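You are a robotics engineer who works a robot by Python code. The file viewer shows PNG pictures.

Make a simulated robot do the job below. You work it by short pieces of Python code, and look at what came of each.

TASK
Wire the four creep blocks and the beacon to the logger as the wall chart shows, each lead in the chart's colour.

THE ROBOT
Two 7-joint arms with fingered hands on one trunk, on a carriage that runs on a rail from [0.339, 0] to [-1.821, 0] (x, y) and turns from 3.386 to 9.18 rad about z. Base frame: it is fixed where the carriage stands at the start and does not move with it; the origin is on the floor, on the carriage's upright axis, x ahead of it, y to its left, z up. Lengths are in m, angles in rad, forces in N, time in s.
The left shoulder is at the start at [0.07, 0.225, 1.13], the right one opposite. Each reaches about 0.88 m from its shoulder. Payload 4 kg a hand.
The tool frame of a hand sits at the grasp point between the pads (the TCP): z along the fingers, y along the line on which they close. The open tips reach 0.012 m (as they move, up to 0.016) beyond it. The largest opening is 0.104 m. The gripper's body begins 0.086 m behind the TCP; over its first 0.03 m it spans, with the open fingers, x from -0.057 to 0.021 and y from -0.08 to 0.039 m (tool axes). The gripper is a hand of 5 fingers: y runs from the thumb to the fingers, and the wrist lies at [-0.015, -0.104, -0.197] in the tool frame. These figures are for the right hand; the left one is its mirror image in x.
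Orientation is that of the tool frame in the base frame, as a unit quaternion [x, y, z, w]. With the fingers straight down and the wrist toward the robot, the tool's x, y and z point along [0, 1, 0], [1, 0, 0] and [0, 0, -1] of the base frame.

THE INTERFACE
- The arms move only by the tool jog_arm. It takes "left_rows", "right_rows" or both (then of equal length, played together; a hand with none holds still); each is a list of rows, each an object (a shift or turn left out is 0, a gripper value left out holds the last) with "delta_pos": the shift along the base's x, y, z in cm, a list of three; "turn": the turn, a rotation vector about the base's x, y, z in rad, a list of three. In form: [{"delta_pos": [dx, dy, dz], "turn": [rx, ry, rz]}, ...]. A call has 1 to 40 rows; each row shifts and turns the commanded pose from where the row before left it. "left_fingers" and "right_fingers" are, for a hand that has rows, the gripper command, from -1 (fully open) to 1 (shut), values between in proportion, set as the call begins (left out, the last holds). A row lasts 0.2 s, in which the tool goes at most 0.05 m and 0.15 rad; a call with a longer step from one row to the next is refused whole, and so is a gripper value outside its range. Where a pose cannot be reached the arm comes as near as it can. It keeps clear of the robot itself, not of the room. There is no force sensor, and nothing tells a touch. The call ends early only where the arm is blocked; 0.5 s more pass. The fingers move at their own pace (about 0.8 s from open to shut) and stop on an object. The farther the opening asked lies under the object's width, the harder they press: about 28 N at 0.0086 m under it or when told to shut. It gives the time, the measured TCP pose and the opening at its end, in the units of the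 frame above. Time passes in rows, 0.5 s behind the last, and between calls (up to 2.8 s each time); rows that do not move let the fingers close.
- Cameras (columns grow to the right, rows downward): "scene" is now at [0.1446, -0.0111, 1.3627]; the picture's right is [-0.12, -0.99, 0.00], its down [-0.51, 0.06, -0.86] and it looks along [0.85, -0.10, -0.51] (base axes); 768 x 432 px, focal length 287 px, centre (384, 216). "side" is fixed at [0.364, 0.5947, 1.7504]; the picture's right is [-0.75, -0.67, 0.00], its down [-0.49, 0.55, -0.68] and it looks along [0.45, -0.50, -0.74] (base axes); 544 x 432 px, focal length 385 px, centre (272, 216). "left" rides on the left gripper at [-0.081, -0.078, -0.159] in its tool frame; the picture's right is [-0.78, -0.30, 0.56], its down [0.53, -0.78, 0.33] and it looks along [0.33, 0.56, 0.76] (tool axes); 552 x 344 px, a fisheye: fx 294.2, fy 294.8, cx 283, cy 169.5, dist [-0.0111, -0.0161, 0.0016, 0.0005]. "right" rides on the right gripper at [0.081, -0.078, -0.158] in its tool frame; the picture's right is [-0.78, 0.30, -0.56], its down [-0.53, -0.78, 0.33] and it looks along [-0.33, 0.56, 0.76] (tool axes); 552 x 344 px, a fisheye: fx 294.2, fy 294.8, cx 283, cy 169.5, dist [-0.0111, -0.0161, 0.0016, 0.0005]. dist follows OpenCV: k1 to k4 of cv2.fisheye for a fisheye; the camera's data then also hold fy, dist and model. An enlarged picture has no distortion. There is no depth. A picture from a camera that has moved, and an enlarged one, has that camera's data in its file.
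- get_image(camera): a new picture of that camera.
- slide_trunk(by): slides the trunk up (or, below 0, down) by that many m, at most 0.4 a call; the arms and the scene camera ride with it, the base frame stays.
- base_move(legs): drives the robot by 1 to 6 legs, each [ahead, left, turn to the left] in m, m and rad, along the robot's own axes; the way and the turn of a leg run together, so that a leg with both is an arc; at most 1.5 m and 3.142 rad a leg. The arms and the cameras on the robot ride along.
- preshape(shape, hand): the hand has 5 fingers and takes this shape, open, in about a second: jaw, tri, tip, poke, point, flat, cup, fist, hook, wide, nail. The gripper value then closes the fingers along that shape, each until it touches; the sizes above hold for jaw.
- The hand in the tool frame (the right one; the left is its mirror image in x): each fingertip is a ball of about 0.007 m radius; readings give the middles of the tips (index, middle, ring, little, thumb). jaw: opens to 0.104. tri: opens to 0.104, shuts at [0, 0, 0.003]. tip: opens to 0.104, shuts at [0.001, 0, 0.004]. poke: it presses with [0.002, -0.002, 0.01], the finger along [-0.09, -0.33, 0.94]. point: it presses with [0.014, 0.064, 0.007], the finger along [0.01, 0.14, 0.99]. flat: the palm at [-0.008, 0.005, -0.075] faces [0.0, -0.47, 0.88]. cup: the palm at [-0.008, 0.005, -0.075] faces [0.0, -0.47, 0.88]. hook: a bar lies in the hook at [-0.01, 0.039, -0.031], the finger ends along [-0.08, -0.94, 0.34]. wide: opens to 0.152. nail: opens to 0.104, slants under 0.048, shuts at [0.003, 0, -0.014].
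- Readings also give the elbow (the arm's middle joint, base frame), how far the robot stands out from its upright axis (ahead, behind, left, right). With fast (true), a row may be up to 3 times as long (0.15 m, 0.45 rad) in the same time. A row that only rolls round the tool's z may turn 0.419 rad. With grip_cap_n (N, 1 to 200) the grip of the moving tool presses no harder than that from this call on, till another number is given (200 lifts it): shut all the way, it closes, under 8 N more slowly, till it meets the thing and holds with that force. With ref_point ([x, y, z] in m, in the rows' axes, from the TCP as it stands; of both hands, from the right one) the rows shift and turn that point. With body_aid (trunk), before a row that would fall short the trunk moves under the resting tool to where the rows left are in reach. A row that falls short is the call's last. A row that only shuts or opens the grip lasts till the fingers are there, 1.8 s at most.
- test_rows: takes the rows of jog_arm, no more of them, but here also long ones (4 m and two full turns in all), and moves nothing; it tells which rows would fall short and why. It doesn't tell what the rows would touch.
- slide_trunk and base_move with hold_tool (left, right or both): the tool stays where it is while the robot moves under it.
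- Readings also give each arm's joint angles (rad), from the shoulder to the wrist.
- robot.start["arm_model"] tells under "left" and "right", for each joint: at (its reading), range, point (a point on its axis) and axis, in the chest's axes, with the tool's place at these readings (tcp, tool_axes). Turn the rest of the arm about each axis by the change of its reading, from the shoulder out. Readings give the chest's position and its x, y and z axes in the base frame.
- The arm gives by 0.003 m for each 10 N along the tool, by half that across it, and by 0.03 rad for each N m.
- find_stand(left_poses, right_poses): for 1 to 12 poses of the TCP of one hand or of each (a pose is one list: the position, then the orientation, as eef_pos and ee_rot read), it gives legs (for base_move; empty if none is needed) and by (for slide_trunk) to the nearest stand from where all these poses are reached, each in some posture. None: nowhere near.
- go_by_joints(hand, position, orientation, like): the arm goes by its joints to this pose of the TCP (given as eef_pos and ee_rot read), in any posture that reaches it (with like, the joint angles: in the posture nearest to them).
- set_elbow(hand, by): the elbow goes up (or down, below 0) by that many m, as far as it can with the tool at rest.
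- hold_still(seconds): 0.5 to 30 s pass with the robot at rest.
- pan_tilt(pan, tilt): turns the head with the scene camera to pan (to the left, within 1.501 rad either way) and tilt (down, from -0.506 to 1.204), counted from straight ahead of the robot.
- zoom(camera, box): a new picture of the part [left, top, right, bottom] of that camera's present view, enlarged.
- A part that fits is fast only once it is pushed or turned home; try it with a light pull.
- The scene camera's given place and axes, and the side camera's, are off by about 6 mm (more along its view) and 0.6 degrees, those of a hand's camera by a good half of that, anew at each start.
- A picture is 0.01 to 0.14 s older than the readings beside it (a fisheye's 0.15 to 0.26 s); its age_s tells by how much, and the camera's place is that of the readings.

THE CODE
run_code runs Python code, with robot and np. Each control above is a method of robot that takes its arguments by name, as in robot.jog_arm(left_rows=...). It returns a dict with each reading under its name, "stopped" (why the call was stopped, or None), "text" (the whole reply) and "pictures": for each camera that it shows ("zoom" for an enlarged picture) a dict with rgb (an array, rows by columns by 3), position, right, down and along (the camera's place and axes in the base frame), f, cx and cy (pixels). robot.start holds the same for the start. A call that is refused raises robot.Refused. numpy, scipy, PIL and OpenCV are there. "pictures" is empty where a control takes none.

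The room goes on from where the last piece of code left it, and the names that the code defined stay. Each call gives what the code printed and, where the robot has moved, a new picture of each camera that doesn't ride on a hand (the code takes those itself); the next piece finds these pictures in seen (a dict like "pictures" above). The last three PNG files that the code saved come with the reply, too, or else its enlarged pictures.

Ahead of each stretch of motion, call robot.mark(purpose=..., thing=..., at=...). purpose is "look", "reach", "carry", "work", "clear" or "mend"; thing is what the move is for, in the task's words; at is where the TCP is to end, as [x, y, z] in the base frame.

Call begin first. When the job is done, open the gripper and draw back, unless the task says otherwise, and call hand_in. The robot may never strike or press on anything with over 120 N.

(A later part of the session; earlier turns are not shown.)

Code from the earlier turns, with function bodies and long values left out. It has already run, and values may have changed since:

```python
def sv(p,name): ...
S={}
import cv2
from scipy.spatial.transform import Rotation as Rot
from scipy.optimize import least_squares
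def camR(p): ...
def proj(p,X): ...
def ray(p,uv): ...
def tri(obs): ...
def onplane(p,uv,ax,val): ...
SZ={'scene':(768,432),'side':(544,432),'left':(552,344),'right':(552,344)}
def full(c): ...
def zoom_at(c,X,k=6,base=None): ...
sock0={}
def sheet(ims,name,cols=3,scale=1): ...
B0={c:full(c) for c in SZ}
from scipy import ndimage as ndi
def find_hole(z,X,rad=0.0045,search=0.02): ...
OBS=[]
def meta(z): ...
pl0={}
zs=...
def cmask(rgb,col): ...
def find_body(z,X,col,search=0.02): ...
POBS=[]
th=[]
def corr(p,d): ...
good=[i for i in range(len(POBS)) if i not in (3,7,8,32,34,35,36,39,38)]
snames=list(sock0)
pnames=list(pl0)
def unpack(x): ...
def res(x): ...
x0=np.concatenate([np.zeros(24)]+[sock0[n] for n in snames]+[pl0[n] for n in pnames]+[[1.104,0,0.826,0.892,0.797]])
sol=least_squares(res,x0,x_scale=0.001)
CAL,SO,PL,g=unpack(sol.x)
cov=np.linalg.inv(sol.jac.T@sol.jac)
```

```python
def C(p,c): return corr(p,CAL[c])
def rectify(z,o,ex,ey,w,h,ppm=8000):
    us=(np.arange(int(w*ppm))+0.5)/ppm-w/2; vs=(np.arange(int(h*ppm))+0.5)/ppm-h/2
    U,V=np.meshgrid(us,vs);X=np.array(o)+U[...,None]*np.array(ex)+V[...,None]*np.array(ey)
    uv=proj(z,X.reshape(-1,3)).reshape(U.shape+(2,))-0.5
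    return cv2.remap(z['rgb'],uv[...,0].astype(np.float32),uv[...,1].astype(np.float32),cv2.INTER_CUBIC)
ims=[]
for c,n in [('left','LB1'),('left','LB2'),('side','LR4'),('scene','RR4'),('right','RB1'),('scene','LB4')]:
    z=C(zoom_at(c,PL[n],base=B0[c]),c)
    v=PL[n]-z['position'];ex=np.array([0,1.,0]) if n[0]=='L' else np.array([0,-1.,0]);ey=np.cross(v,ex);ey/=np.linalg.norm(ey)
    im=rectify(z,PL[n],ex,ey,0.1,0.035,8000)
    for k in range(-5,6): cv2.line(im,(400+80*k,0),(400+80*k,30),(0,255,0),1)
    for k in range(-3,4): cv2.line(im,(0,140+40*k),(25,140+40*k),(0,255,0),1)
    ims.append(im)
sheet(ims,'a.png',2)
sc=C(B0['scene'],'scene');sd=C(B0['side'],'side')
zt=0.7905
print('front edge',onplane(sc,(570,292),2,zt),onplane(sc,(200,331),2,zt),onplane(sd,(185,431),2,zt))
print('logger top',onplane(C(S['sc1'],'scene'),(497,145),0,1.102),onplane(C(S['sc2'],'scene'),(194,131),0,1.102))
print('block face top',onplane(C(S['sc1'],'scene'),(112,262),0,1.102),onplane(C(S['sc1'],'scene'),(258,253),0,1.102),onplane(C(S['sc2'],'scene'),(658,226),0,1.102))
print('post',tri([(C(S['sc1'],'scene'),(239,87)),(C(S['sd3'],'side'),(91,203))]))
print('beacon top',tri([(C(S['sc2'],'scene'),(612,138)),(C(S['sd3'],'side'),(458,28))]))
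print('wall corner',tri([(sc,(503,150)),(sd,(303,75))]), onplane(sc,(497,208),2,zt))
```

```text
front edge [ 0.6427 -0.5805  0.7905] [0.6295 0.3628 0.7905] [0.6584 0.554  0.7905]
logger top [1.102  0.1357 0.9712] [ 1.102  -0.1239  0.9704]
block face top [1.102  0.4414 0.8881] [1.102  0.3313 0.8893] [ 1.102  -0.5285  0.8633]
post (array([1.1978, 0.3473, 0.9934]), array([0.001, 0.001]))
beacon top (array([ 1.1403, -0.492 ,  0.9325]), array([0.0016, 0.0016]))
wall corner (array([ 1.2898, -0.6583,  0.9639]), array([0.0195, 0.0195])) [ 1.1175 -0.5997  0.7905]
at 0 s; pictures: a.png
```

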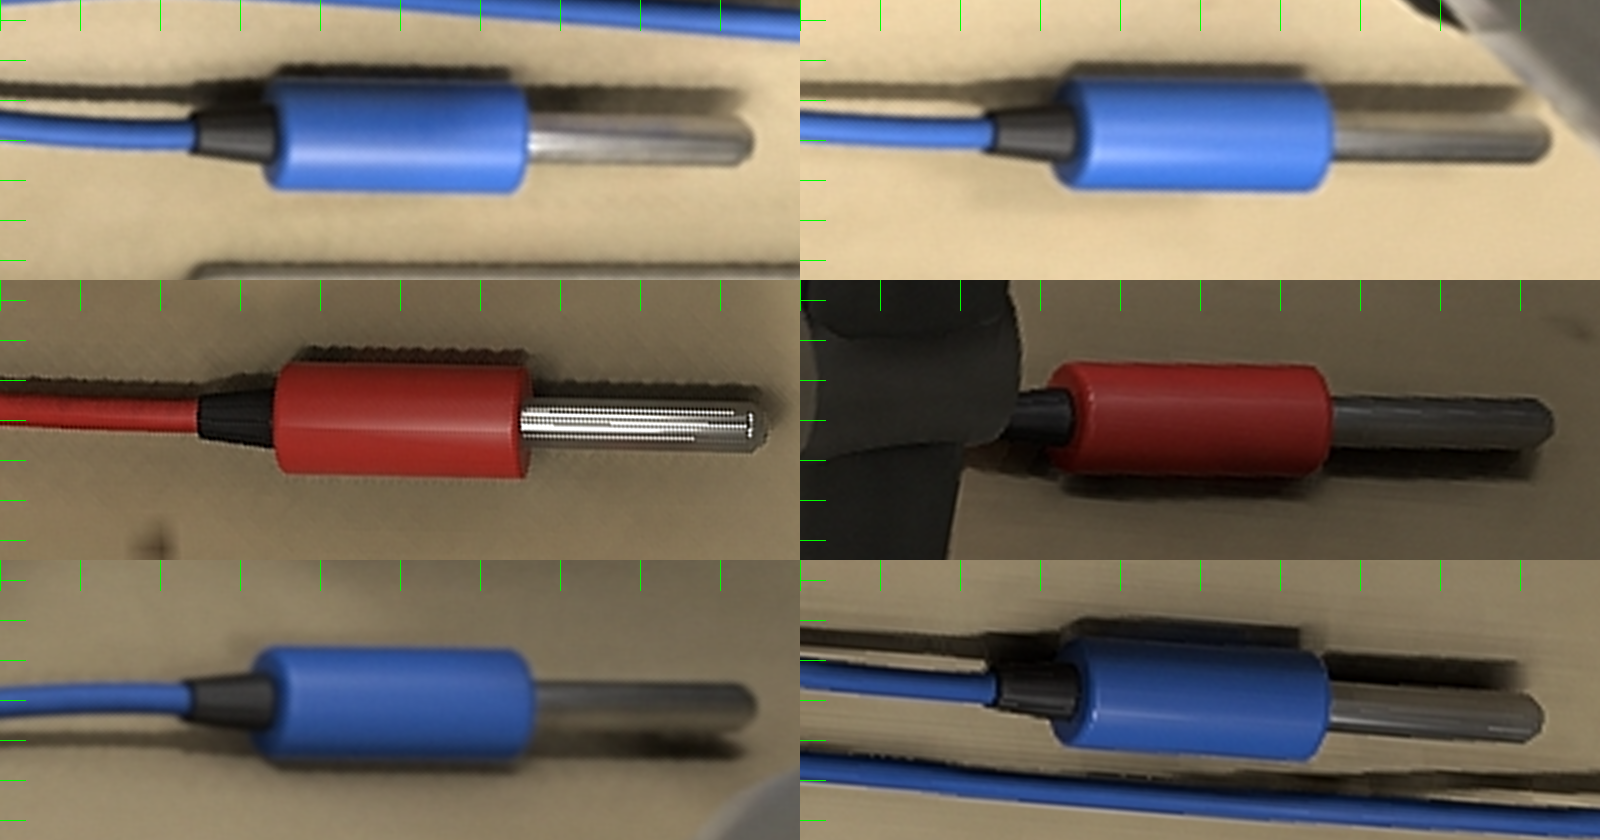

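```python
za=C(robot.zoom(camera='scene',box=[440,60,620,260])['pictures']['zoom'],'scene')
zb=C(robot.zoom(camera='side',box=[260,0,420,160])['pictures']['zoom'],'side')
zc=C(robot.zoom(camera='scene',box=[420,260,620,432])['pictures']['zoom'],'scene')
sheet([za['rgb'],zb['rgb'],zc['rgb']],'a.png',2)
```

```text
at 0 s; pictures: a.png
```

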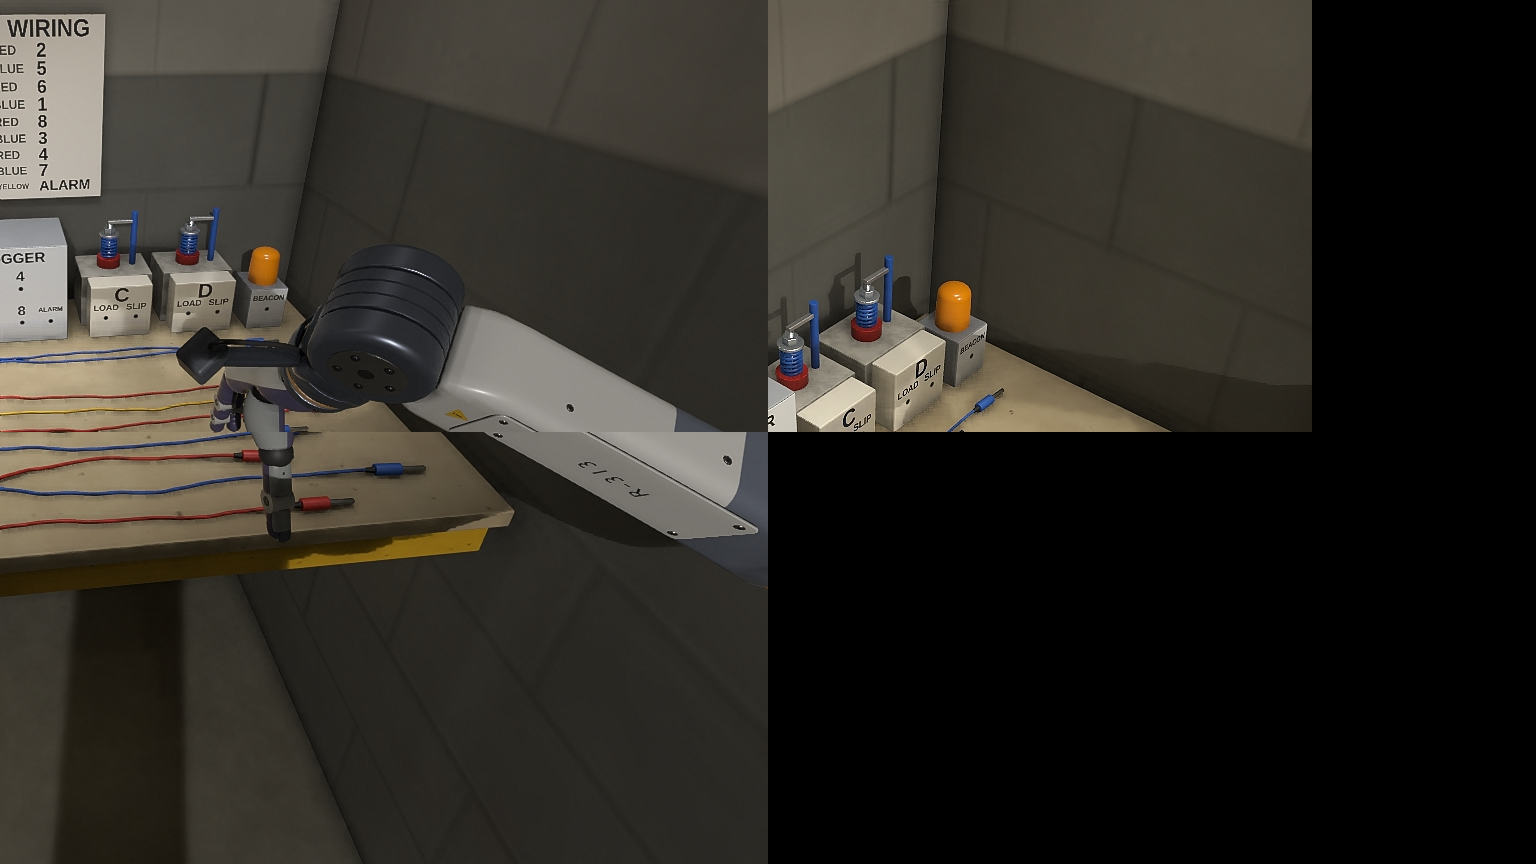

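```python
print(tri([(za,(326,73)),(zb,(946-768,35))]))
print(onplane(zc,(362,863-432),2,0),onplane(zc,(238,580-432),2,0))
print(onplane(zc,(513,511-432),2,0.791),onplane(zb,(1170-768,431),2,0.791))
AM=robot.start['arm_model']
def fk(h,q,chest):
    m=AM[h];R=np.eye(3);t=np.zeros(3);pts=[];axs=[]
    for i in range(7):
        p=np.array(m['point'][i]);a=np.array(m['axis'][i]);a=a/np.linalg.norm(a)
        pts.append(R@p+t+chest);axs.append(R@a)
        Ri=Rot.from_rotvec(a*(q[i]-m['at'][i])).as_matrix()
        t=R@(p-Ri@p)+t;R=R@Ri
    return R@np.array(m['tcp'])+t+chest,R@np.array(m['tool_axes']).T,np.array(pts),np.array(axs)
def ik(h,P,Rt,chest,q0,w=0.02,elb=None):
    rg=np.array(AM[h]['range'])
    def f(q):
        p,R,pts,_=fk(h,q,chest)
        r=[(p-P)*100,Rot.from_matrix(R@Rt.T).as_rotvec()*30,(q-q0)*w]
        if elb is not None: r.append([(pts[3][1]-elb)*3])
        return np.concatenate(r)
    s=least_squares(f,np.clip(q0,rg[:,0]+0.011,rg[:,1]-0.011),bounds=(rg[:,0]+0.01,rg[:,1]-0.01))
    p,R,pts,_=fk(h,s.x,chest)
    return s.x,np.linalg.norm(p-P)+0.1*np.linalg.norm(Rot.from_matrix(R@Rt.T).as_rotvec()),pts
SG={'left':1,'right':-1}
def Rtool(h,yaw,th,roll=0):
    # plug axis a points along yaw (0 = +x); th = lean of the fingers toward the tip; roll>0 brings the wrist inward
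    s=SG[h];a=np.array([np.cos(yaw),np.sin(yaw),0]);up=np.array([0,0,1.])
    z=a*np.sin(th)-up*np.cos(th);x=s*(a*np.cos(th)+up*np.sin(th));y=np.cross(z,x)
    return Rot.from_rotvec(a*roll*s).as_matrix()@np.stack([x,y,z],1)
print(Rtool('left',np.pi/2,0),Rtool('right',-np.pi/2,0))
TH=np.radians(45)
for bx,cz in [(0.25,1.13),(0.33,1.13),(0.30,1.25)]:
  ch=np.array([bx,0,cz]);print('---',bx,cz)
  for h in ['left','right']:
    s=SG[h];q=np.array(AM[h]['at'])
    for n in (['LB1','LR4'] if s>0 else ['RB1','RR4']):
        q1,e,pts=ik(h,PL[n],Rtool(h,s*np.pi/2,TH),ch,q);print(h,n,q1,round(e,4),pts[3])
        if n[1]=='B': qb=q1
    for n in (['AL','5','AM'] if s>0 else ['1','8','DS','BE']):
        q1,e,pts=ik(h,SO[n]-[0.02,0,0],Rtool(h,0,TH,0.6 if n=='BE' else 0),ch,qb);print(h,n,q1,round(e,4),pts[3])
```

```text
(array([ 1.2721, -0.6112,  1.2093]), array([0., 0.]))
[ 0.6431 -0.5995  0.    ] [ 1.2161 -0.5972  0.    ]
[ 0.6437 -0.5851  0.791 ] [ 0.8054 -0.5845  0.791 ]
[[ 0.  1.  0.]
 [ 1. -0.  0.]
 [ 0.  0. -1.]] [[-0.  1.  0.]
 [ 1.  0.  0.]
 [ 0.  0. -1.]]
--- 0.25 1.13
left LB1 [ 1.2765  0.0952 -1.4228  0.2159  0.3937 -0.8554  0.3596] 0.0 [0.6465 0.2376 1.0341]
left LR4 [ 0.7237  1.2773 -1.2971  2.2217  0.0945 -1.5486  0.8663] 0.0 [0.4014 0.5449 1.046 ]
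left AL [ 1.3376  0.4723 -1.6995  0.1211 -0.3443  1.0389  0.5483] 0.0465 [0.6227 0.362  1.0554]
left 5 [ 1.1547  0.1213 -0.6499  0.4745  1.3812 -0.8257 -1.9944] 0.0 [0.6364 0.2541 1.0075]
left AM [ 1.2975 -0.2726 -1.0216  0.1212  1.6317 -0.5433 -1.9135] 0.023 [0.6337 0.117  1.0529]
right RB1 [ 1.2472  0.4057 -1.4309  0.525  -2.7196  0.8571 -2.7946] 0.0 [ 0.6244 -0.341   1.0308]
right RR4 [ 1.6174  1.0148 -2.3571  2.2947 -2.8523  1.6751 -1.8087] 0.0 [ 0.5118 -0.5063  1.1248]
right 1 [ 1.5771 -0.2331 -2.5556  0.376  -2.8523 -0.4168 -2.0922] 0.0235 [ 0.6483 -0.1358  1.1154]
right 8 [ 1.4867  0.0032 -2.4602  0.396  -2.8523 -0.5309 -2.3317] 0.0 [ 0.6575 -0.2135  1.086 ]
right DS [ 1.3747  0.4398 -2.3596  0.1213 -2.8222 -1.0358 -2.6294] 0.0395 [ 0.6248 -0.357   1.055 ]
right BE [ 1.332   0.4572 -2.5556  0.0449 -2.8523 -0.8423 -2.904 ] 0.0467 [ 0.6172 -0.3652  1.0405]
--- 0.33 1.13
left LB1 [ 1.169   0.5154 -1.4021  1.0978  0.278  -1.2712  0.5669] 0.0 [0.6825 0.3754 1.0136]
left LR4 [ 0.6009  1.4233 -1.3695  2.4254 -0.0306 -1.5988  1.0136] 0.0 [0.4425 0.5584 1.0751]
left AL [ 1.4031  0.7332 -1.9006  0.5598 -0.1892  0.9374  0.5469] 0.0 [0.6605 0.4385 1.0793]
left 5 [ 0.9881  0.4506 -0.9474  1.1641  1.3283 -0.7277 -1.4773] 0.0 [0.6679 0.3585 0.9674]
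left AM [ 1.169   0.0555 -1.2662  0.9002  1.1249 -0.558  -1.0748] 0.0 [0.7157 0.2248 1.0023]
right RB1 [ 1.1476  0.7332 -1.3958  1.1694 -2.8255  1.1324 -2.6231] 0.0 [ 0.6437 -0.4379  1.024 ]
right RR4 [ 1.6646  0.9594 -2.5556  2.4796 -2.8523  1.8366 -1.598 ] 0.0131 [ 0.6048 -0.4971  1.1325]
right 1 [ 1.8218 -0.136  -2.5214  0.9554 -2.7811 -0.1162 -2.1316] 0.0 [ 0.7288 -0.1674  1.1975]
right 8 [ 1.6693  0.2808 -2.3148  1.1357 -2.8523 -0.1139 -2.5169] 0.0 [ 0.7304 -0.3051  1.149 ]
right DS [ 1.5655  0.6947 -2.3882  0.6685 -2.8523 -0.8709 -2.748 ] 0.0 [ 0.6698 -0.4322  1.114 ]
right BE [ 1.3236  0.5184 -2.5556  0.0449 -2.8523 -0.9765 -2.9191] 0.0516 [ 0.6875 -0.3839  1.0403]
--- 0.3 1.25
left LB1 [ 1.0836  0.1421 -1.4991  0.3111  0.2569 -0.8157  0.6332] 0.0 [0.6705 0.2534 1.0924]
left LR4 [ 0.5392  1.1782 -1.479   2.0485 -0.1798 -1.4744  1.1273] 0.0 [0.4478 0.5315 1.1235]
left AL [ 1.1487  0.4744 -1.8495  0.1211 -0.0314  0.9827  0.3439] 0.0411 [0.6516 0.3632 1.1175]
left 5 [ 1.2495  0.2449 -1.9815  0.5921 -0.0658  0.4004  0.5894] 0.0 [0.6846 0.2896 1.1368]
left AM [ 1.1644 -0.2756 -2.1272  0.1211 -0.1265  0.3661  0.8578] 0.0163 [0.6621 0.1161 1.1128]
right RB1 [ 1.069   0.4125 -1.5318  0.5344 -2.8523  0.7662 -2.507 ] 0.0 [ 0.6504 -0.343   1.097 ]
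right RR4 [ 1.3956  0.7153 -2.5556  2.0814 -2.8523  1.677  -1.4154] 0.0172 [ 0.6269 -0.4397  1.1876]
right 1 [ 1.3665 -0.2729 -2.5556  0.3117 -2.8523 -0.3291 -2.1926] 0.0009 [ 0.6843 -0.1228  1.1679]
right 8 [ 1.2948  0.0861 -2.231   0.5347 -2.8523 -0.347  -2.6455] 0.0 [ 0.6938 -0.2386  1.1455]
right DS [ 1.166   0.4508 -2.1674  0.1213 -2.8523 -0.9811 -2.8146] 0.0341 [ 0.6534 -0.3583  1.1163]
right BE [ 1.1903  0.4446 -2.5556  0.0882 -2.8523 -0.7233 -2.9337] 0.0256 [ 0.6532 -0.3613  1.1188]
at 0 s; pictures: none, as the robot has not moved
```

```python
ST=dict(robot.start)
def upd(r):
    for k,v in r.items():
        if k not in('pictures','text'): ST[k]=v
    if r.get('stopped'): print('STOPPED',r['stopped'])
    return r
robot.mark(purpose='reach',thing='plugs of the first blue lead',at=[float(v) for v in PL['LB1']])
r=upd(robot.preshape(shape='tip',hand='left'))
r=upd(robot.preshape(shape='tip',hand='right'))
print(r['text'])
ims=[]
for h in ['left','right']:
    ims.append(cv2.resize(full(h)['rgb'],None,fx=1.39,fy=1.39)[:432])
b=full('scene');b2=full('side')
ims.append(zoom_at('scene',np.array(ST['right_eef_pos'])+[0,0,0.06],2.5,b)['rgb'])
ims.append(zoom_at('side',np.array(ST['left_eef_pos'])+[0,0,0.06],3,b2)['rgb'])
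ims.append(zoom_at('side',np.array(ST['right_eef_pos'])+[0,0,0.06],4,b2)['rgb'])
ims.append(zoom_at('scene',np.array(ST['left_eef_pos'])+[0,0,0.06],2.5,b)['rgb'])
sheet(ims,'a.png',2)
```

```text
t: 1.8
left_eef_pos: [0.4973, 0.2278, 1.0485]
left_ee_rot: [0.707, 0.707, 0.0, 0.0]
left_finger_gap: 0.1041
left_shape: tip
left_fingertips: [[0.0006, 0.0585, 0.0011], [0.0084, -0.0041, -0.0469], [0.0249, -0.0072, -0.0546], [0.036, -0.0079, -0.0609], [-0.0003, -0.0605, 0.0019]]
left_joint angles: [1.229, 0.918, -0.745, 2.169, 1.094, -1.822, 0.949]
left_elbow: [0.2792, 0.4885, 1.0733]
right_eef_pos: [0.5352, -0.2129, 0.9906]
right_ee_rot: [0.707, 0.707, 0.0, -0.001]
right_finger_gap: 0.1031
right_shape: tip
right_fingertips: [[0.0012, 0.0578, 0.0029], [-0.0086, -0.0044, -0.0426], [-0.0257, -0.0074, -0.0493], [-0.036, -0.0084, -0.0557], [0.0, -0.0589, 0.0025]]
right_joint angles: [1.206, 0.908, -0.934, 2.096, -2.169, 1.642, -2.171]
right_elbow: [0.2826, -0.4831, 1.0642]
trunk travel left (down, up): [-0.625, 0.315]
robot x, y, heading: [0.0006, 0.0, 0.001]
stands out: [0.602, 2.041, 0.565, 0.56]
chest position: [-0.0008, -0.0004, 1.1296]
chest axes: [[1.0, 0.0, 0.0], [0.0, 1.0, 0.0], [0.0, 0.0, 1.0]]
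head pan, tilt: [-0.117, 0.534]
at 2 s; pictures: scene, side, a.png
```

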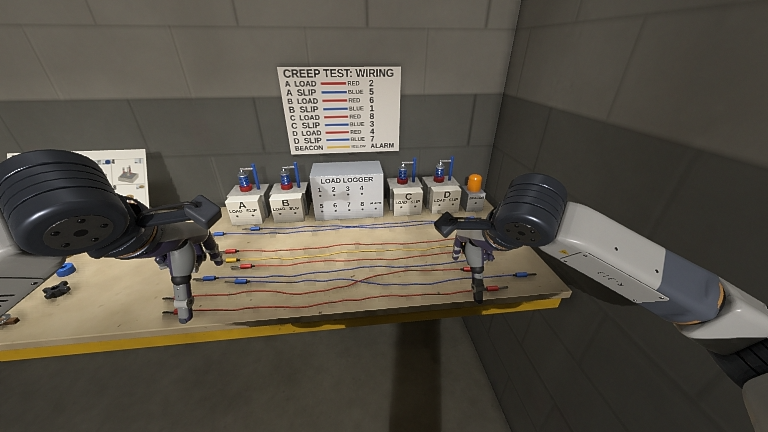

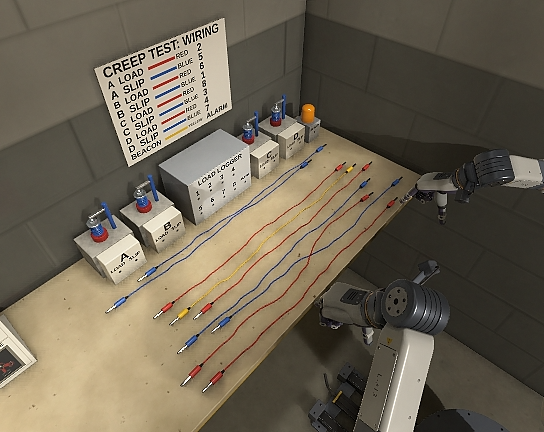

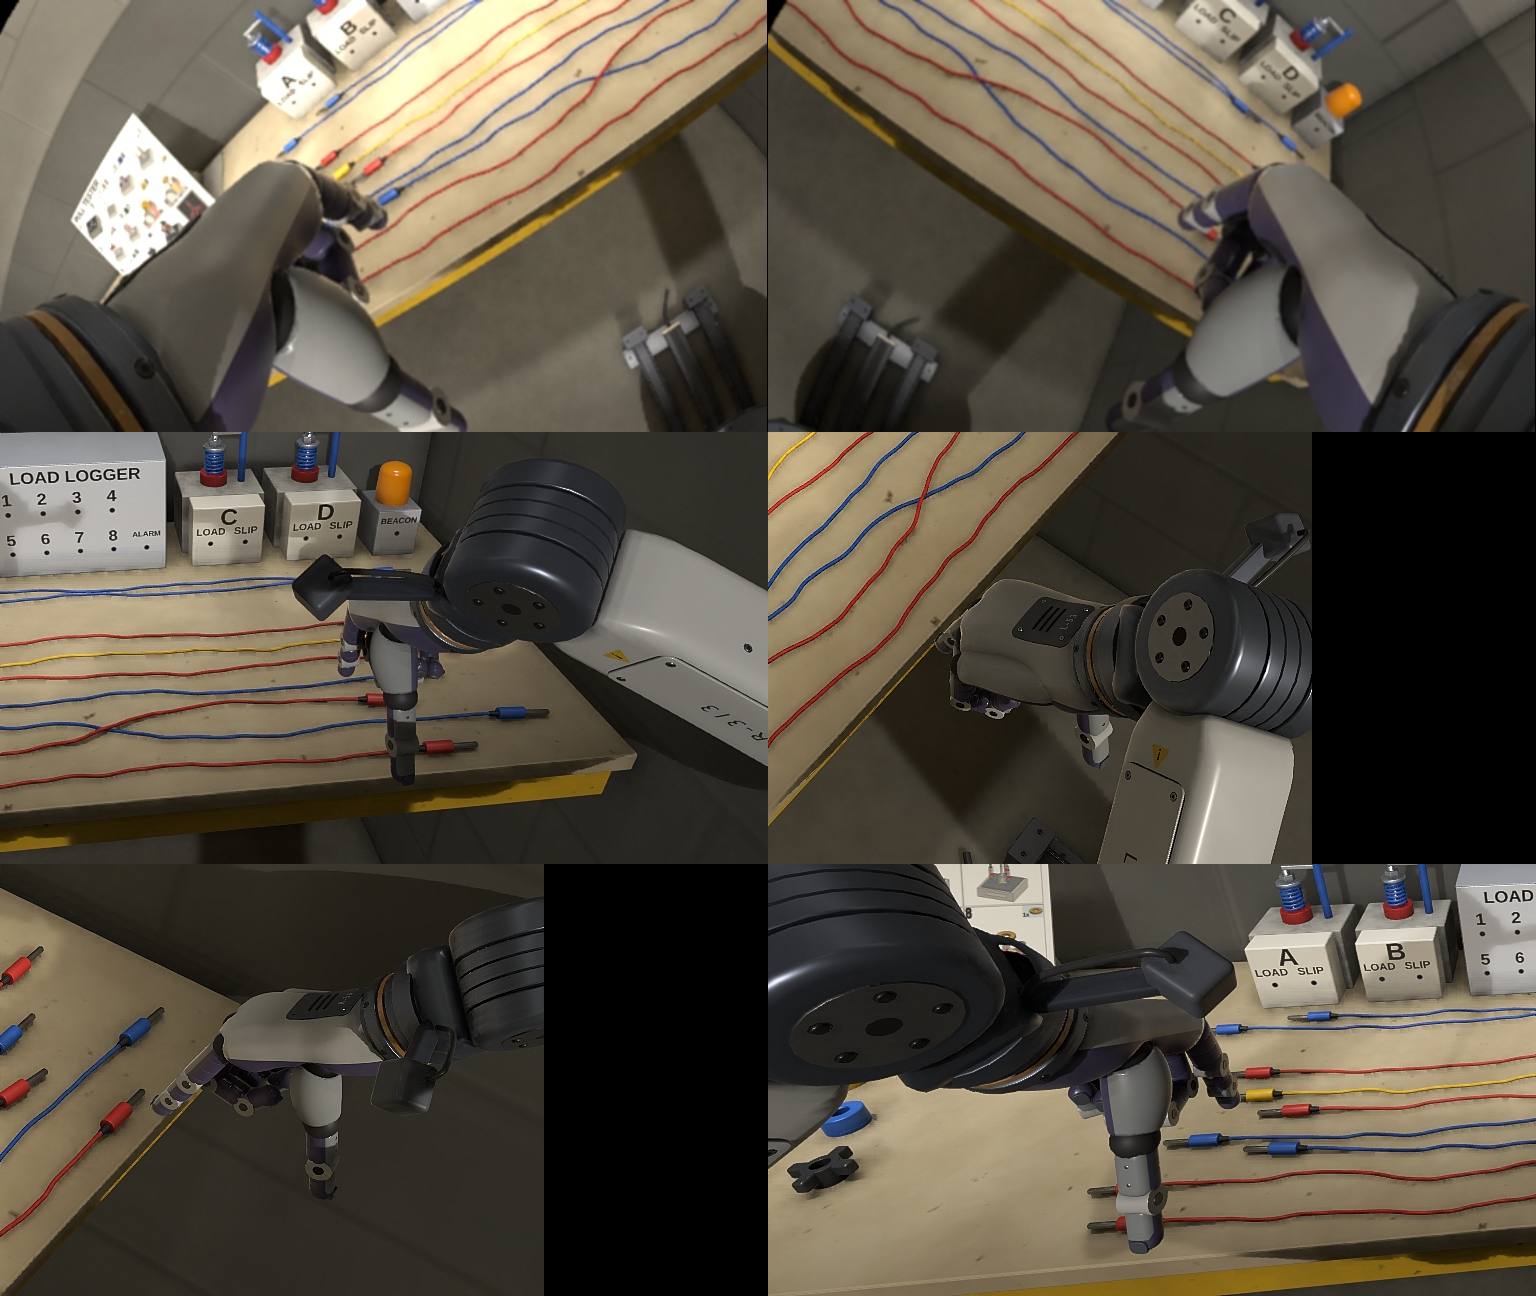

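```python
ch=np.array([0.335,0,1.13])
qL=np.array(AM['left']['at'])
for h,n in [('left','LB1'),('right','RB1')]:
    q1,e,pts=ik(h,PL[n],Rtool(h,SG[h]*np.pi/2,TH),ch,qL);print(h,n,q1,round(e,4),pts[3])
    qb=q1
    for m,ro in ([('AL',0.2),('AS',0),('5',0),('AM',0)] if h=='left' else [('1',0),('5',0),('8',0),('CL',0),('DS',0.2),('BE',0.6)]):
        q=qb.copy();ok=0
        for t in np.linspace(0,1,21)[1:]:
            P=(1-t)*(PL[n]+[0,0,0.04])+t*(SO[m]-[0.02,0,0])
            q,e,pts=ik(h,P,Rtool(h,SG[h]*np.pi/2*(1-t),TH,ro*t),ch,q);ok=max(ok,e)
        print('   ',m,q,round(ok,4),pts[3],pts[5])
ch0=np.array([0,0,1.13])
for P in ([0.60,-0.33,0.98],[0.66,-0.43,0.95]):
    qe,e,pts=ik('right',np.array(P),Rtool('right',-np.pi/2,TH),ch0,np.array([1.17,0.6,-1.2,1.3,0.4,-1.3,0.55]));print(qe,e,pts[3])
    q0=np.array(ST['right_joint angles'])
    for t in np.linspace(0,1,11):
        p,R,pts,_=fk('right',q0+(qe-q0)*t,ch0);print(round(t,1),p,p+R@[0.081,-0.078,-0.158],pts[3])
```

```text
left LB1 [ 1.1636  0.5296 -1.4008  1.1281  0.2747 -1.2854  0.5736] 0.0 [0.6849 0.3797 1.0129]
    AL [ 1.1741  0.8028 -1.182   0.8039  1.999  -0.8975 -2.2393] 0.0 [0.638  0.4567 1.0406] [0.9542 0.4876 0.9971]
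    AS [ 1.1212  0.7829 -1.1415  0.8513  2.1522 -0.8689 -2.2197] 0.0 [0.6372 0.4519 1.0272] [0.954  0.4646 0.9794]
    5 [ 1.2951  0.5549 -1.5568  1.193   1.7337 -0.4195 -1.4289] 0.0 [0.6933 0.3871 1.0487] [0.9532 0.2126 0.9794]
    AM [ 1.3327  0.0895 -1.6357  0.9354  1.3175 -0.3944 -0.8977] 0.0 [0.7355 0.2355 1.0484] [0.9525 0.0098 0.9794]
right RB1 [ 1.0988  0.7408 -1.3154  1.1964  0.279  -1.1529  0.4893] 0.0 [ 0.6424 -0.4401  1.0145]
    1 [ 1.3582  0.084  -1.4517  0.9883  1.2186 -0.5714 -0.8835] 0.0 [ 0.7383 -0.2337  1.0605] [0.9532 0.0036 1.0453]
    5 [ 1.2999  0.0488 -1.5653  0.8906  1.2788 -0.4267 -0.9282] 0.0 [ 0.7331 -0.2216  1.039 ] [0.9532 0.0038 0.9793]
    8 [ 1.3114  0.429  -1.5879  1.1645  1.5328 -0.3971 -1.1859] 0.0 [ 0.7117 -0.3483  1.0482] [ 0.9527 -0.1484  0.9793]
    CL [ 1.1895  0.6854 -1.3618  1.17    1.8749 -0.5518 -1.7195] 0.0 [ 0.6623 -0.425   1.0313] [ 0.9522 -0.2985  0.9793]
    DS [ 1.1533  0.8141 -1.1641  0.8754  1.9499 -0.872  -2.1753] 0.0 [ 0.6337 -0.4596  1.0372] [ 0.9515 -0.473   0.9971]
    BE [ 1.2236  0.8348 -1.2539  0.8205  1.6297 -0.8662 -2.1953] 0.0 [ 0.635  -0.4642  1.0534] [ 0.9512 -0.4961  1.0121]
[ 1.2977  0.804  -1.2178  1.8617  0.4332 -1.8414  0.4824] 1.5440469387857427e-07 [ 0.312  -0.4568  1.0694]
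0.0 [ 0.5343 -0.2135  0.9905] [ 0.4564 -0.1324  1.1485] [ 0.2815 -0.4831  1.0619]
0.1 [ 0.5223 -0.1131  1.009 ] [ 0.4606 -0.1216  1.1927] [ 0.2847 -0.4806  1.0624]
0.2 [ 0.5043 -0.0375  1.0671] [ 0.4786 -0.137   1.2316] [ 0.2879 -0.478   1.063 ]
0.3 [ 0.5028 -0.0033  1.1495] [ 0.5103 -0.171   1.2466] [ 0.291  -0.4754  1.0636]
0.4 [ 0.5303 -0.0146  1.2283] [ 0.5449 -0.208   1.2281] [ 0.2941 -0.4728  1.0642]
0.5 [ 0.5836 -0.0631  1.2747] [ 0.568  -0.2326  1.1818] [ 0.2972 -0.4702  1.065 ]
0.6 [ 0.6446 -0.1322  1.2714] [ 0.5711 -0.2365  1.1254] [ 0.3002 -0.4676  1.0657]
0.7 [ 0.6897 -0.2039  1.2192] [ 0.5575 -0.2215  1.0785] [ 0.3032 -0.4649  1.0666]
0.8 [ 0.6996 -0.2642  1.1356] [ 0.5386 -0.1969  1.051 ] [ 0.3062 -0.4622  1.0674]
0.9 [ 0.6674 -0.3062  1.0472] [ 0.5257 -0.1739  1.04  ] [ 0.3091 -0.4595  1.0684]
1.0 [ 0.6  -0.33  0.98] [ 0.522  -0.161   1.0344] [ 0.312  -0.4568  1.0694]
[ 1.2601  0.8894 -1.2104  1.5822  0.4233 -1.4969  0.3492] 9.514724738084237e-08 [ 0.2899 -0.4773  1.0668]
0.0 [ 0.5343 -0.2135  0.9905] [ 0.4564 -0.1324  1.1485] [ 0.2815 -0.4831  1.0619]
0.1 [ 0.5292 -0.1293  1.0014] [ 0.4721 -0.1296  1.1867] [ 0.2824 -0.4825  1.0624]
0.2 [ 0.5248 -0.0645  1.0481] [ 0.5006 -0.1509  1.22  ] [ 0.2833 -0.4819  1.0629]
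0.3 [ 0.538  -0.0348  1.1182] [ 0.5393 -0.1918  1.2321] [ 0.2841 -0.4813  1.0633]
0.4 [ 0.5766 -0.0475  1.1881] [ 0.5775 -0.2397  1.2137] [ 0.285  -0.4807  1.0638]
0.5 [ 0.6347 -0.0996  1.2325] [ 0.603  -0.2798  1.1684] [ 0.2858 -0.4801  1.0643]
0.6 [ 0.6958 -0.1786  1.2342] [ 0.6096 -0.3012  1.1112] [ 0.2867 -0.4795  1.0648]
0.7 [ 0.7395 -0.2666  1.1908] [ 0.6008 -0.3015  1.0598] [ 0.2875 -0.4789  1.0653]
0.8 [ 0.75   -0.3453  1.1143] [ 0.5873 -0.2874  1.0261] [ 0.2883 -0.4784  1.0658]
0.9 [ 0.7216 -0.4015  1.0263] [ 0.5797 -0.2703  1.0105] [ 0.2891 -0.4778  1.0663]
1.0 [ 0.66 -0.43  0.95] [ 0.582  -0.261   1.0044] [ 0.2899 -0.4773  1.0668]
at 2 s; pictures: none, as the robot has not moved
```

```python
def quat(R): return [float(v) for v in Rot.from_matrix(R).as_quat()]
def L(v): return [float(x) for x in v]
def show(r=None):
    for h in ['left','right']:
        print(h,'tcp',np.array(ST[h+'_eef_pos']),'gap',ST[h+'_finger_gap'],'q',np.array(ST[h+'_joint angles']),'elb',np.array(ST[h+'_elbow']))
    print('t',ST['t'],'out',ST['stands out'],'chest',ST['chest position'])
robot.mark(purpose='reach',thing='right plug of the first blue lead',at=[0.65,-0.40,0.95])
try:
    r=upd(robot.go_by_joints(hand='right',position=[0.65,-0.40,0.95],orientation=quat(Rtool('right',-np.pi/2,TH)),like=[1.2,0.82,-1.2,1.65,0.42,-1.55,0.4]))
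    print(r['text'])
except robot.Refused as e: print('REF',e)
```

```text
t: 6.7
left_eef_pos: [0.4974, 0.2279, 1.0486]
left_ee_rot: [0.707, 0.707, 0.0, 0.0]
left_finger_gap: 0.1042
left_shape: tip
left_fingertips: [[0.0006, 0.0585, 0.0011], [0.0084, -0.0041, -0.0469], [0.0252, -0.0065, -0.0548], [0.036, -0.0079, -0.0609], [-0.0003, -0.0605, 0.0019]]
left_joint angles: [1.229, 0.918, -0.744, 2.169, 1.096, -1.824, 0.949]
left_elbow: [0.2799, 0.4874, 1.0707]
right_eef_pos: [0.6506, -0.4002, 0.9501]
right_ee_rot: [0.654, 0.652, -0.271, 0.274]
right_finger_gap: 0.1042
right_shape: tip
right_fingertips: [[-0.0004, 0.0576, 0.0016], [-0.0098, -0.003, -0.0469], [-0.0249, -0.0078, -0.0553], [-0.0355, -0.0079, -0.0625], [0.0003, -0.0601, 0.0021]]
right_joint angles: [1.201, 0.845, -1.134, 1.648, 0.367, -1.592, 0.356]
right_elbow: [0.2957, -0.4666, 1.0479]
trunk travel left (down, up): [-0.625, 0.315]
robot x, y, heading: [0.0006, 0.0, 0.001]
stands out: [0.718, 2.041, 0.565, 0.545]
chest position: [-0.0007, -0.0003, 1.1292]
chest axes: [[1.0, 0.0, -0.0001], [0.0, 1.0, -0.0001], [0.0001, 0.0001, 1.0]]
head pan, tilt: [-0.117, 0.534]
at 7 s; pictures: scene, side
```

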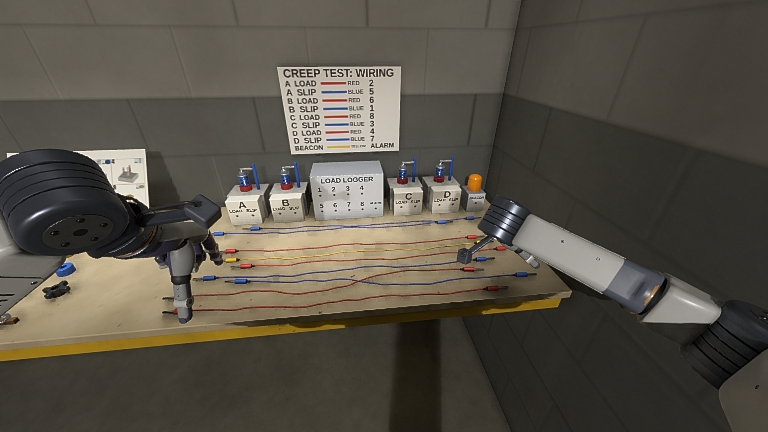

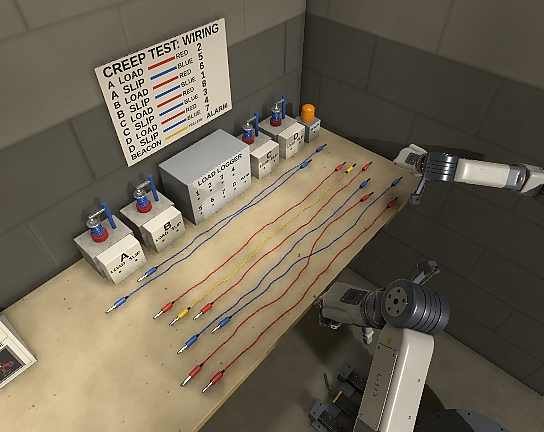

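```python
VIEWS=[]
for c in SZ:
    VIEWS.append(dict(cam=c,obs=[(n,z,uv,0.5) for cc,n,z,uv in OBS if cc==c]))
def cyl_pts(c,a,r,l0,l1,n=32):
    a=np.array(a,float);e1=np.cross(a,[0,0,1.]);e1/=np.linalg.norm(e1);e2=np.cross(a,e1)
    t=np.linspace(0,2*np.pi,n,endpoint=False);ring=r*(np.outer(np.cos(t),e1)+np.outer(np.sin(t),e2))
    return np.concatenate([c+a*l0+ring,c+a*l1+ring])
def hull_c(pts):
    hh=cv2.convexHull(np.asarray(pts,np.float32));M=cv2.moments(hh);return np.array([M['m10'],M['m01']])/M['m00'],M['m00']
def body_pts(c,a): return np.concatenate([cyl_pts(c,a,0.007,-0.0143,0.0143),cyl_pts(c,a,0.0063,-0.015,0.015)])
def body_obs(z,zc,X,a,col,search=0.012):
    b=find_body(zc,X,col,search)
    if b is None: return None
    yy,xx=np.nonzero(b[3]);c,ar=hull_c(np.stack([xx+.5,yy+.5],1))
    c0,a0=hull_c(proj(zc,body_pts(X,a)))
    return c-(c0-proj(zc,X)[0]),ar/a0
LYING=set(PL);FREE=set(SO)
def collect(c,plugs=True,verbose=True):
    b=C(full(c),c);raw=full(c);obs=[];txt=[]
    for n in SO:
        if n not in FREE: continue
        z=zoom_at(c,SO[n],base=b)
        if z is None: continue
        zc=C(z,c);u,v=proj(zc,SO[n])[0]
        if not(15<u<z['rgb'].shape[1]-15 and 15<v<z['rgb'].shape[0]-15): continue
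        try: f=find_hole(zc,SO[n],rad=0.004,search=0.009)
        except Exception as e: f=None
        if f is None or abs(f[2]-0.00393)>0.00022: continue
        k=z['f']/np.linalg.norm(SO[n]-zc['position']);obs.append((n,meta(z),f[1],0.4+0.00003*k));txt.append('%s %.1f'%(n,f[0]/k*1000))
    if plugs:
      for n in PL:
        if n not in LYING: continue
        z=zoom_at(c,PL[n],k=6 if np.linalg.norm(PL[n]-b['position'])>0.3 else 4,base=b)
        if z is None: continue
        zc=C(z,c);u,v=proj(zc,PL[n])[0]
        if not(30<u<z['rgb'].shape[1]-30 and 30<v<z['rgb'].shape[0]-30): continue
        f=body_obs(z,zc,PL[n],[0,1,0],n[1])
        if f is None or abs(f[1]-0.97)>0.09: continue
        k=z['f']/np.linalg.norm(PL[n]-zc['position']);obs.append((n,meta(z),f[0],0.6+0.0002*k));txt.append('%s %.1f(%.2f)'%(n,np.linalg.norm(f[0]-[u,v])/k*1000,f[1]))
    if verbose: print(c,'; '.join(txt))
    if obs: VIEWS.append(dict(cam=c,obs=obs))
    return obs
for i in good:
    c,n,z,uv,_=POBS[i]
    if c in('left','right'): VIEWS[list(SZ).index(c)]['obs'].append((n,z,uv,2.5))
for c in ['scene','side','right']: collect(c)
robot.mark(purpose='reach',thing='plugs of the first blue lead',at=[0.985,-0.40,0.95])
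r=upd(robot.base_move(legs=[[0.335,0,0]]));print(r['text'])
sheet([full('left')['rgb'],full('right')['rgb']],'a.png',2,1.4)
```

```text
scene AL 0.6; AS 0.5; BL 0.5; BS 0.5; 1 0.6; 2 0.5; 3 0.6; 4 0.5; 5 0.5; 6 0.5; 7 0.5; 8 0.5; AM 0.5; CL 0.5; CS 0.6; DL 0.5; DS 0.5; BE 0.4; LB1 0.5(0.89); LB2 0.5(0.89); LR1 0.3(0.93); LY 0.4(0.95); LR2 0.3(0.95); RB2 1.0(0.92); RR1 0.7(0.95); RR3 0.1(0.95)
side AL 0.3; AS 0.3; BL 0.3; BS 0.4; 1 0.3; 2 0.4; 3 0.4; 4 0.4; 5 0.4; 6 0.4; 7 0.4; 8 0.4; AM 0.5; CL 0.5; CS 0.5; DL 0.4; DS 0.5; BE 0.5; LB1 0.6(0.94); LB2 0.6(0.97); LR1 0.4(0.98); LY 0.1(1.00); LR2 0.2(0.96); LB3 0.4(0.94); LB4 0.4(0.92); LR3 0.0(1.01); LR4 0.0(0.99); RY 0.0(0.89); RR3 0.1(0.89)
right RR1 9.2(0.95); RY 8.3(0.93); RR2 7.8(0.89); RR3 8.3(0.98); RR4 6.5(0.94)
t: 9.3
left_eef_pos: [0.8311, 0.2238, 1.0473]
left_ee_rot: [0.71, 0.705, 0.0, 0.0]
left_finger_gap: 0.1042
left_shape: tip
left_fingertips: [[0.0006, 0.0585, 0.0011], [0.0084, -0.0041, -0.0469], [0.0252, -0.0065, -0.0548], [0.036, -0.0079, -0.0609], [-0.0003, -0.0605, 0.0019]]
left_joint angles: [1.229, 0.918, -0.744, 2.169, 1.094, -1.822, 0.949]
left_elbow: [0.6149, 0.4822, 1.0721]
right_eef_pos: [0.9789, -0.405, 0.9509]
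right_ee_rot: [0.655, 0.651, -0.271, 0.273]
right_finger_gap: 0.1042
right_shape: tip
right_fingertips: [[-0.0004, 0.0576, 0.0016], [-0.0098, -0.003, -0.0469], [-0.0249, -0.0078, -0.0553], [-0.0355, -0.0079, -0.0625], [0.0003, -0.0601, 0.0021]]
right_joint angles: [1.201, 0.845, -1.136, 1.648, 0.367, -1.592, 0.353]
right_elbow: [0.6234, -0.4712, 1.0483]
trunk travel left (down, up): [-0.625, 0.315]
robot x, y, heading: [0.3338, 0.0014, -0.013]
stands out: [0.718, 2.373, 0.565, 0.545]
chest position: [0.3307, 0.0002, 1.1294]
chest axes: [[1.0, -0.008, -0.0007], [0.008, 1.0, -0.0001], [0.0007, 0.0001, 1.0]]
head pan, tilt: [-0.117, 0.534]
at 9 s; pictures: scene, side, a.png
```

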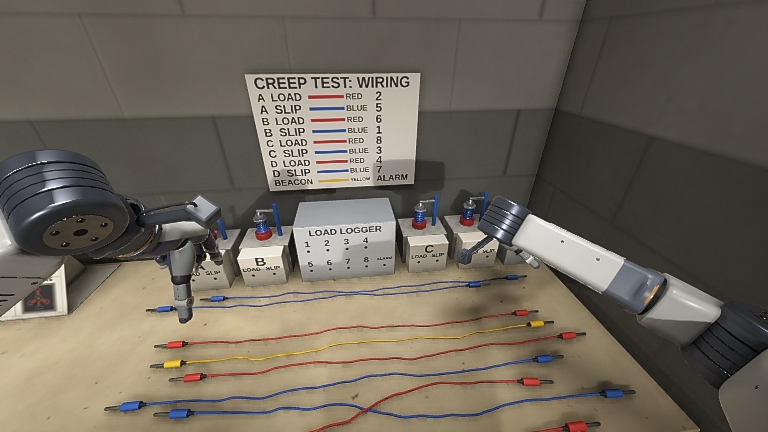

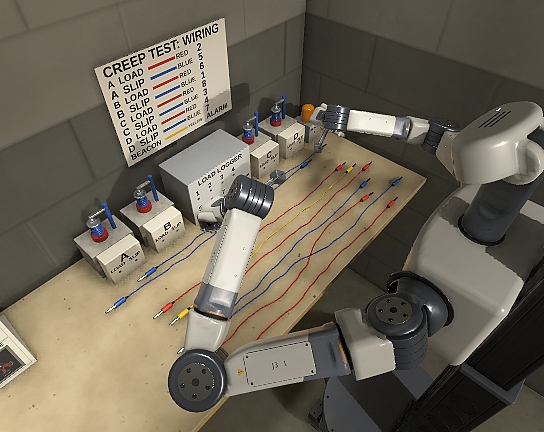

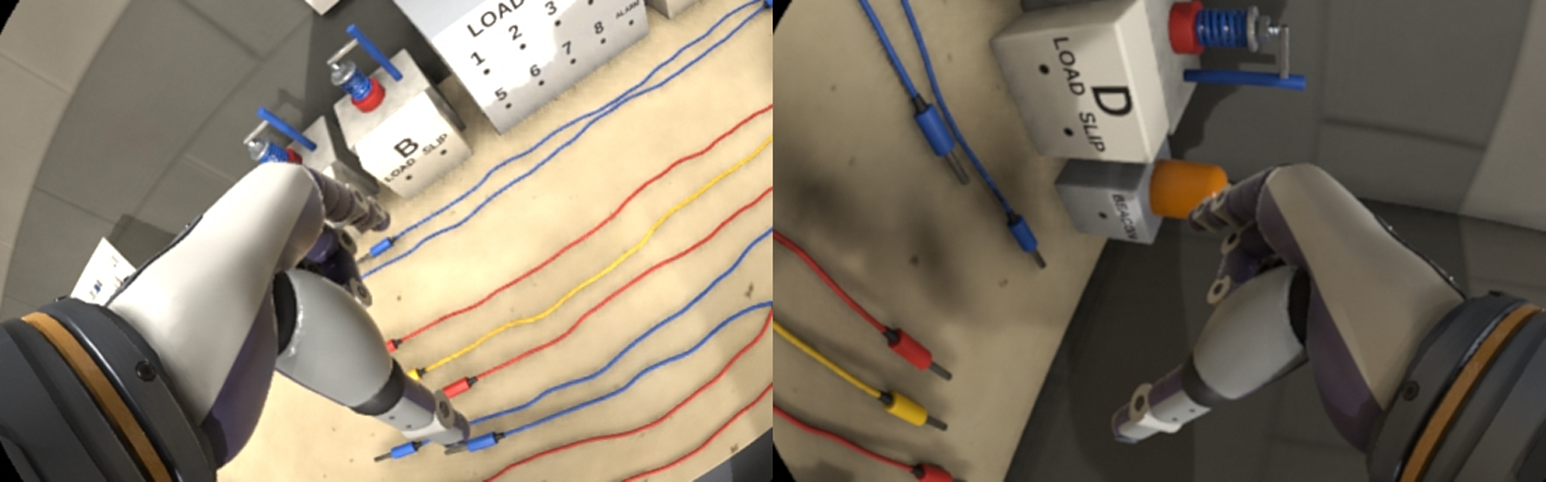

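```python
for v in VIEWS: v['stand']=0
STAND=1
def collect(c,plugs=True,verbose=True,search=0.009):
    b=C(full(c),c);obs=[];txt=[]
    for n in SO:
        if n not in FREE: continue
        z=zoom_at(c,SO[n],base=b)
        if z is None: continue
        zc=C(z,c);u,v=proj(zc,SO[n])[0]
        if not(15<u<z['rgb'].shape[1]-15 and 15<v<z['rgb'].shape[0]-15): continue
        try: f=find_hole(zc,SO[n],rad=0.004,search=search)
        except Exception as e: f=None
        if f is None or abs(f[2]-0.00393)>0.00025: continue
        k=z['f']/np.linalg.norm(SO[n]-zc['position']);obs.append((n,meta(z),f[1],0.4+0.00003*k));txt.append('%s %.1f'%(n,f[0]/k*1000))
    if plugs:
      for n in PL:
        if n not in LYING: continue
        z=zoom_at(c,PL[n],k=6 if np.linalg.norm(PL[n]-b['position'])>0.3 else 4,base=b)
        if z is None: continue
        zc=C(z,c);u,v=proj(zc,PL[n])[0]
        if not(30<u<z['rgb'].shape[1]-30 and 30<v<z['rgb'].shape[0]-30): continue
        f=body_obs(z,zc,PL[n],[0,1,0],n[1],search+0.004)
        if f is None or abs(f[1]-0.97)>0.09: continue
        k=z['f']/np.linalg.norm(PL[n]-zc['position']);obs.append((n,meta(z),f[0],0.6+0.0002*k));txt.append('%s %.1f(%.2f)'%(n,np.linalg.norm(f[0]-[u,v])/k*1000,f[1]))
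    if verbose: print(c,'; '.join(txt))
    if obs: VIEWS.append(dict(cam=c,obs=obs,stand=STAND))
    return obs
for c in ['scene','left','right']: collect(c,search=0.016)
def BA(verbose=True,sp=0.0004,sr=0.001):
    global CAL,SO,PL,G,SIDEOFF
    names=snames+pnames;nv=len(VIEWS);cams=list(SZ)
    D=[]
    for v in VIEWS:
        z0=v['obs'][0][1]
        D.append((cams.index(v['cam']),np.array(z0['position']),camR(z0),np.array([names.index(o[0]) for o in v['obs']]),
          np.array([[(o[2][0]-o[1]['cx'])/o[1]['f'],(o[2][1]-o[1]['cy'])/o[1]['f']] for o in v['obs']]),np.array([o[1]['f']/o[3] for o in v['obs']]),v['stand']))
    up=np.array([n in '1234' for n in snames])
    def f(x,det=False):
        cal=x[:24].reshape(4,6);P=x[24:24+3*len(names)].reshape(-1,3);o=24+3*len(names);g=x[o:o+5];so=x[o+5:o+8];nz=x[o+8:].reshape(nv,6);r=[];dd=[]
        for (ci,p,R,idx,uv,w,st),e in zip(D,nz):
            X=P[idx]
            if st==0 or ci==1:
                X=(X-[0.33,0,0])@Rot.from_rotvec([0,0,so[2]]).as_matrix().T+[0.33+so[0],so[1],0]
            p2=p+R.T@(cal[ci,:3]+e[:3]);R2=Rot.from_rotvec(cal[ci,3:]+e[3:]).as_matrix()@R
            c=(X-p2)@R2.T;rr=((c[:,:2]/c[:,2:]-uv)*w[:,None]).ravel();dd.append(rr)
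            r.append(np.sign(rr)*np.sqrt(2*4*(np.sqrt(1+rr**2/4)-1)))
            k=0.05 if ci==1 else 1
            r.append(e/(k*np.array([sp]*3+[sr]*3)))
        for i,c in enumerate(cams):
            s=1 if i<2 else 0.55
            r.append(cal[i]/(s*np.array([0.004,0.004,0.007,0.007,0.007,0.007])))
        Sx=P[:18];r.append((Sx[:,0]-g[0]-g[1]*Sx[:,1])/0.0003);r.append((Sx[:,2]-np.where(up,g[3],g[2]))/0.0002)
        r.append((P[18:,2]-g[4])/0.0002);r.append(so/[0.003,0.002,0.005])
        if det: return dd
        return np.concatenate(r)
    x0=np.concatenate([np.concatenate([CAL[c] for c in cams])]+[SO[n] for n in snames]+[PL[n] for n in pnames]+[G,SIDEOFF,np.zeros(6*nv)])
    s=least_squares(f,x0,x_scale=0.001,max_nfev=15);x=s.x
    CAL={c:x[6*i:6*i+6] for i,c in enumerate(cams)};P=x[24:24+3*len(names)].reshape(-1,3);o=24+3*len(names);G=x[o:o+5];SIDEOFF=x[o+5:o+8]
    SO={n:P[i] for i,n in enumerate(snames)};PL={n:P[18+i] for i,n in enumerate(pnames)}
    nz=x[o+8:].reshape(nv,6)
    for v,e in zip(VIEWS,nz): v['e']=e
    if verbose:
        sd=np.sqrt(np.diag(np.linalg.inv(s.jac.T@s.jac)))
        print('cost',round(s.cost,1),len(s.fun),'G',G,'sd',sd[o:o+5],'stand',SIDEOFF,'sock sd',sd[24+3*8:24+3*9])
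        if verbose>1:
            for c in CAL: print(c,CAL[c])
            for v,rr,e in zip(VIEWS,f(x,True),nz): print(v['cam'],v['stand'],len(rr)//2,round(np.sqrt(np.mean(rr**2)),2),e*1000)
G=g.copy();SIDEOFF=np.zeros(3)
import time;t0=time.time();BA(2);print(time.time()-t0)
for n in ['AS','5','DS']:print(n,SO[n])
for n in ['LB1','RB1']:print(n,PL[n])
```

```text
scene AL 4.6; AS 4.1; BL 3.4; BS 3.0; 1 2.3; 2 2.2; 3 2.1; 4 2.0; 5 2.6; 6 2.5; 7 2.4; 8 2.3; AM 2.2; CL 2.2; CS 2.3; DS 2.7; LB1 4.3(0.90); LB2 5.7(0.88); LR1 5.4(0.95); LY 6.7(0.96); LR2 5.6(0.97); LB3 7.3(0.93); LB4 6.2(0.93); RR1 4.2(0.95); RY 4.0(0.95); RR2 4.8(0.93); RB3 4.5(0.92); RR3 4.4(0.99); RB4 6.3(0.92); RR4 5.2(0.97)
left BL 4.1; BS 3.9; 1 3.6; 2 3.7; 3 4.0; 4 4.2; 5 3.8; 6 4.1; 7 4.3; 8 4.5; AM 4.9; LB1 3.6(0.89); LR2 3.6(0.89); LB3 3.6(0.88); LB4 3.5(0.92)
right DL 5.4; DS 5.9; BE 6.2; RB2 4.8(0.93); RR1 7.2(0.92); RY 7.8(0.93); RR2 8.8(0.91)
cost 56.3 467 G [1.0941 0.0034 0.839  0.9043 0.8077] sd [0.0021 0.002  0.0016 0.0015 0.0017] stand [ 0.0001  0.0005 -0.0015] sock sd [0.0021 0.0014 0.0016]
scene [-0.0018 -0.0005 -0.0038 -0.0055 -0.0039 -0.0013]
side [ 0.0004 -0.0006  0.0045  0.0002 -0.0038 -0.0015]
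left [-0.0036 -0.0031 -0.0043 -0.002   0.0044  0.0024]
right [-0.0003  0.0017 -0.0072 -0.0066  0.0037 -0.0056]
scene 0 18 0.19 [-0.0082  0.0062 -0.2456  0.0293 -0.0095 -0.2315]
side 0 18 0.25 [ 0.0008 -0.0009  0.0007 -0.0049 -0.0051 -0.0005]
left 0 9 0.44 [ 0.1269 -0.108   0.2993  0.1605 -0.9641 -0.2003]
right 0 6 0.37 [ 0.1484  0.1604  0.0602  0.8049 -0.5165 -0.582 ]
scene 0 26 0.44 [-0.0266 -0.1393 -0.1458  0.1819 -0.0161 -0.2143]
side 0 29 0.51 [-0.0008  0.0009 -0.0006  0.0049  0.0049  0.0004]
right 0 5 1.36 [-0.2082 -0.2259 -0.0465 -1.8291  0.347   0.9154]
scene 1 30 0.45 [ 0.0171  0.1277  0.3788 -0.3224 -0.054   0.4195]
left 1 15 0.76 [-0.2451  0.005  -0.3452 -0.293   1.2605  0.3599]
right 1 7 0.43 [ 0.0495  0.1232 -0.0917  0.5798  0.4168 -0.7122]
4.225452423095703
AS [1.0953 0.3575 0.839 ]
5 [1.0944 0.1083 0.839 ]
DS [ 1.0927 -0.3953  0.8391]
LB1 [1.0528 0.346  0.8077]
RB1 [ 1.0304 -0.447   0.8077]
at 9 s; pictures: 298_zoom.png, 299_zoom.png, 300_zoom.png
```

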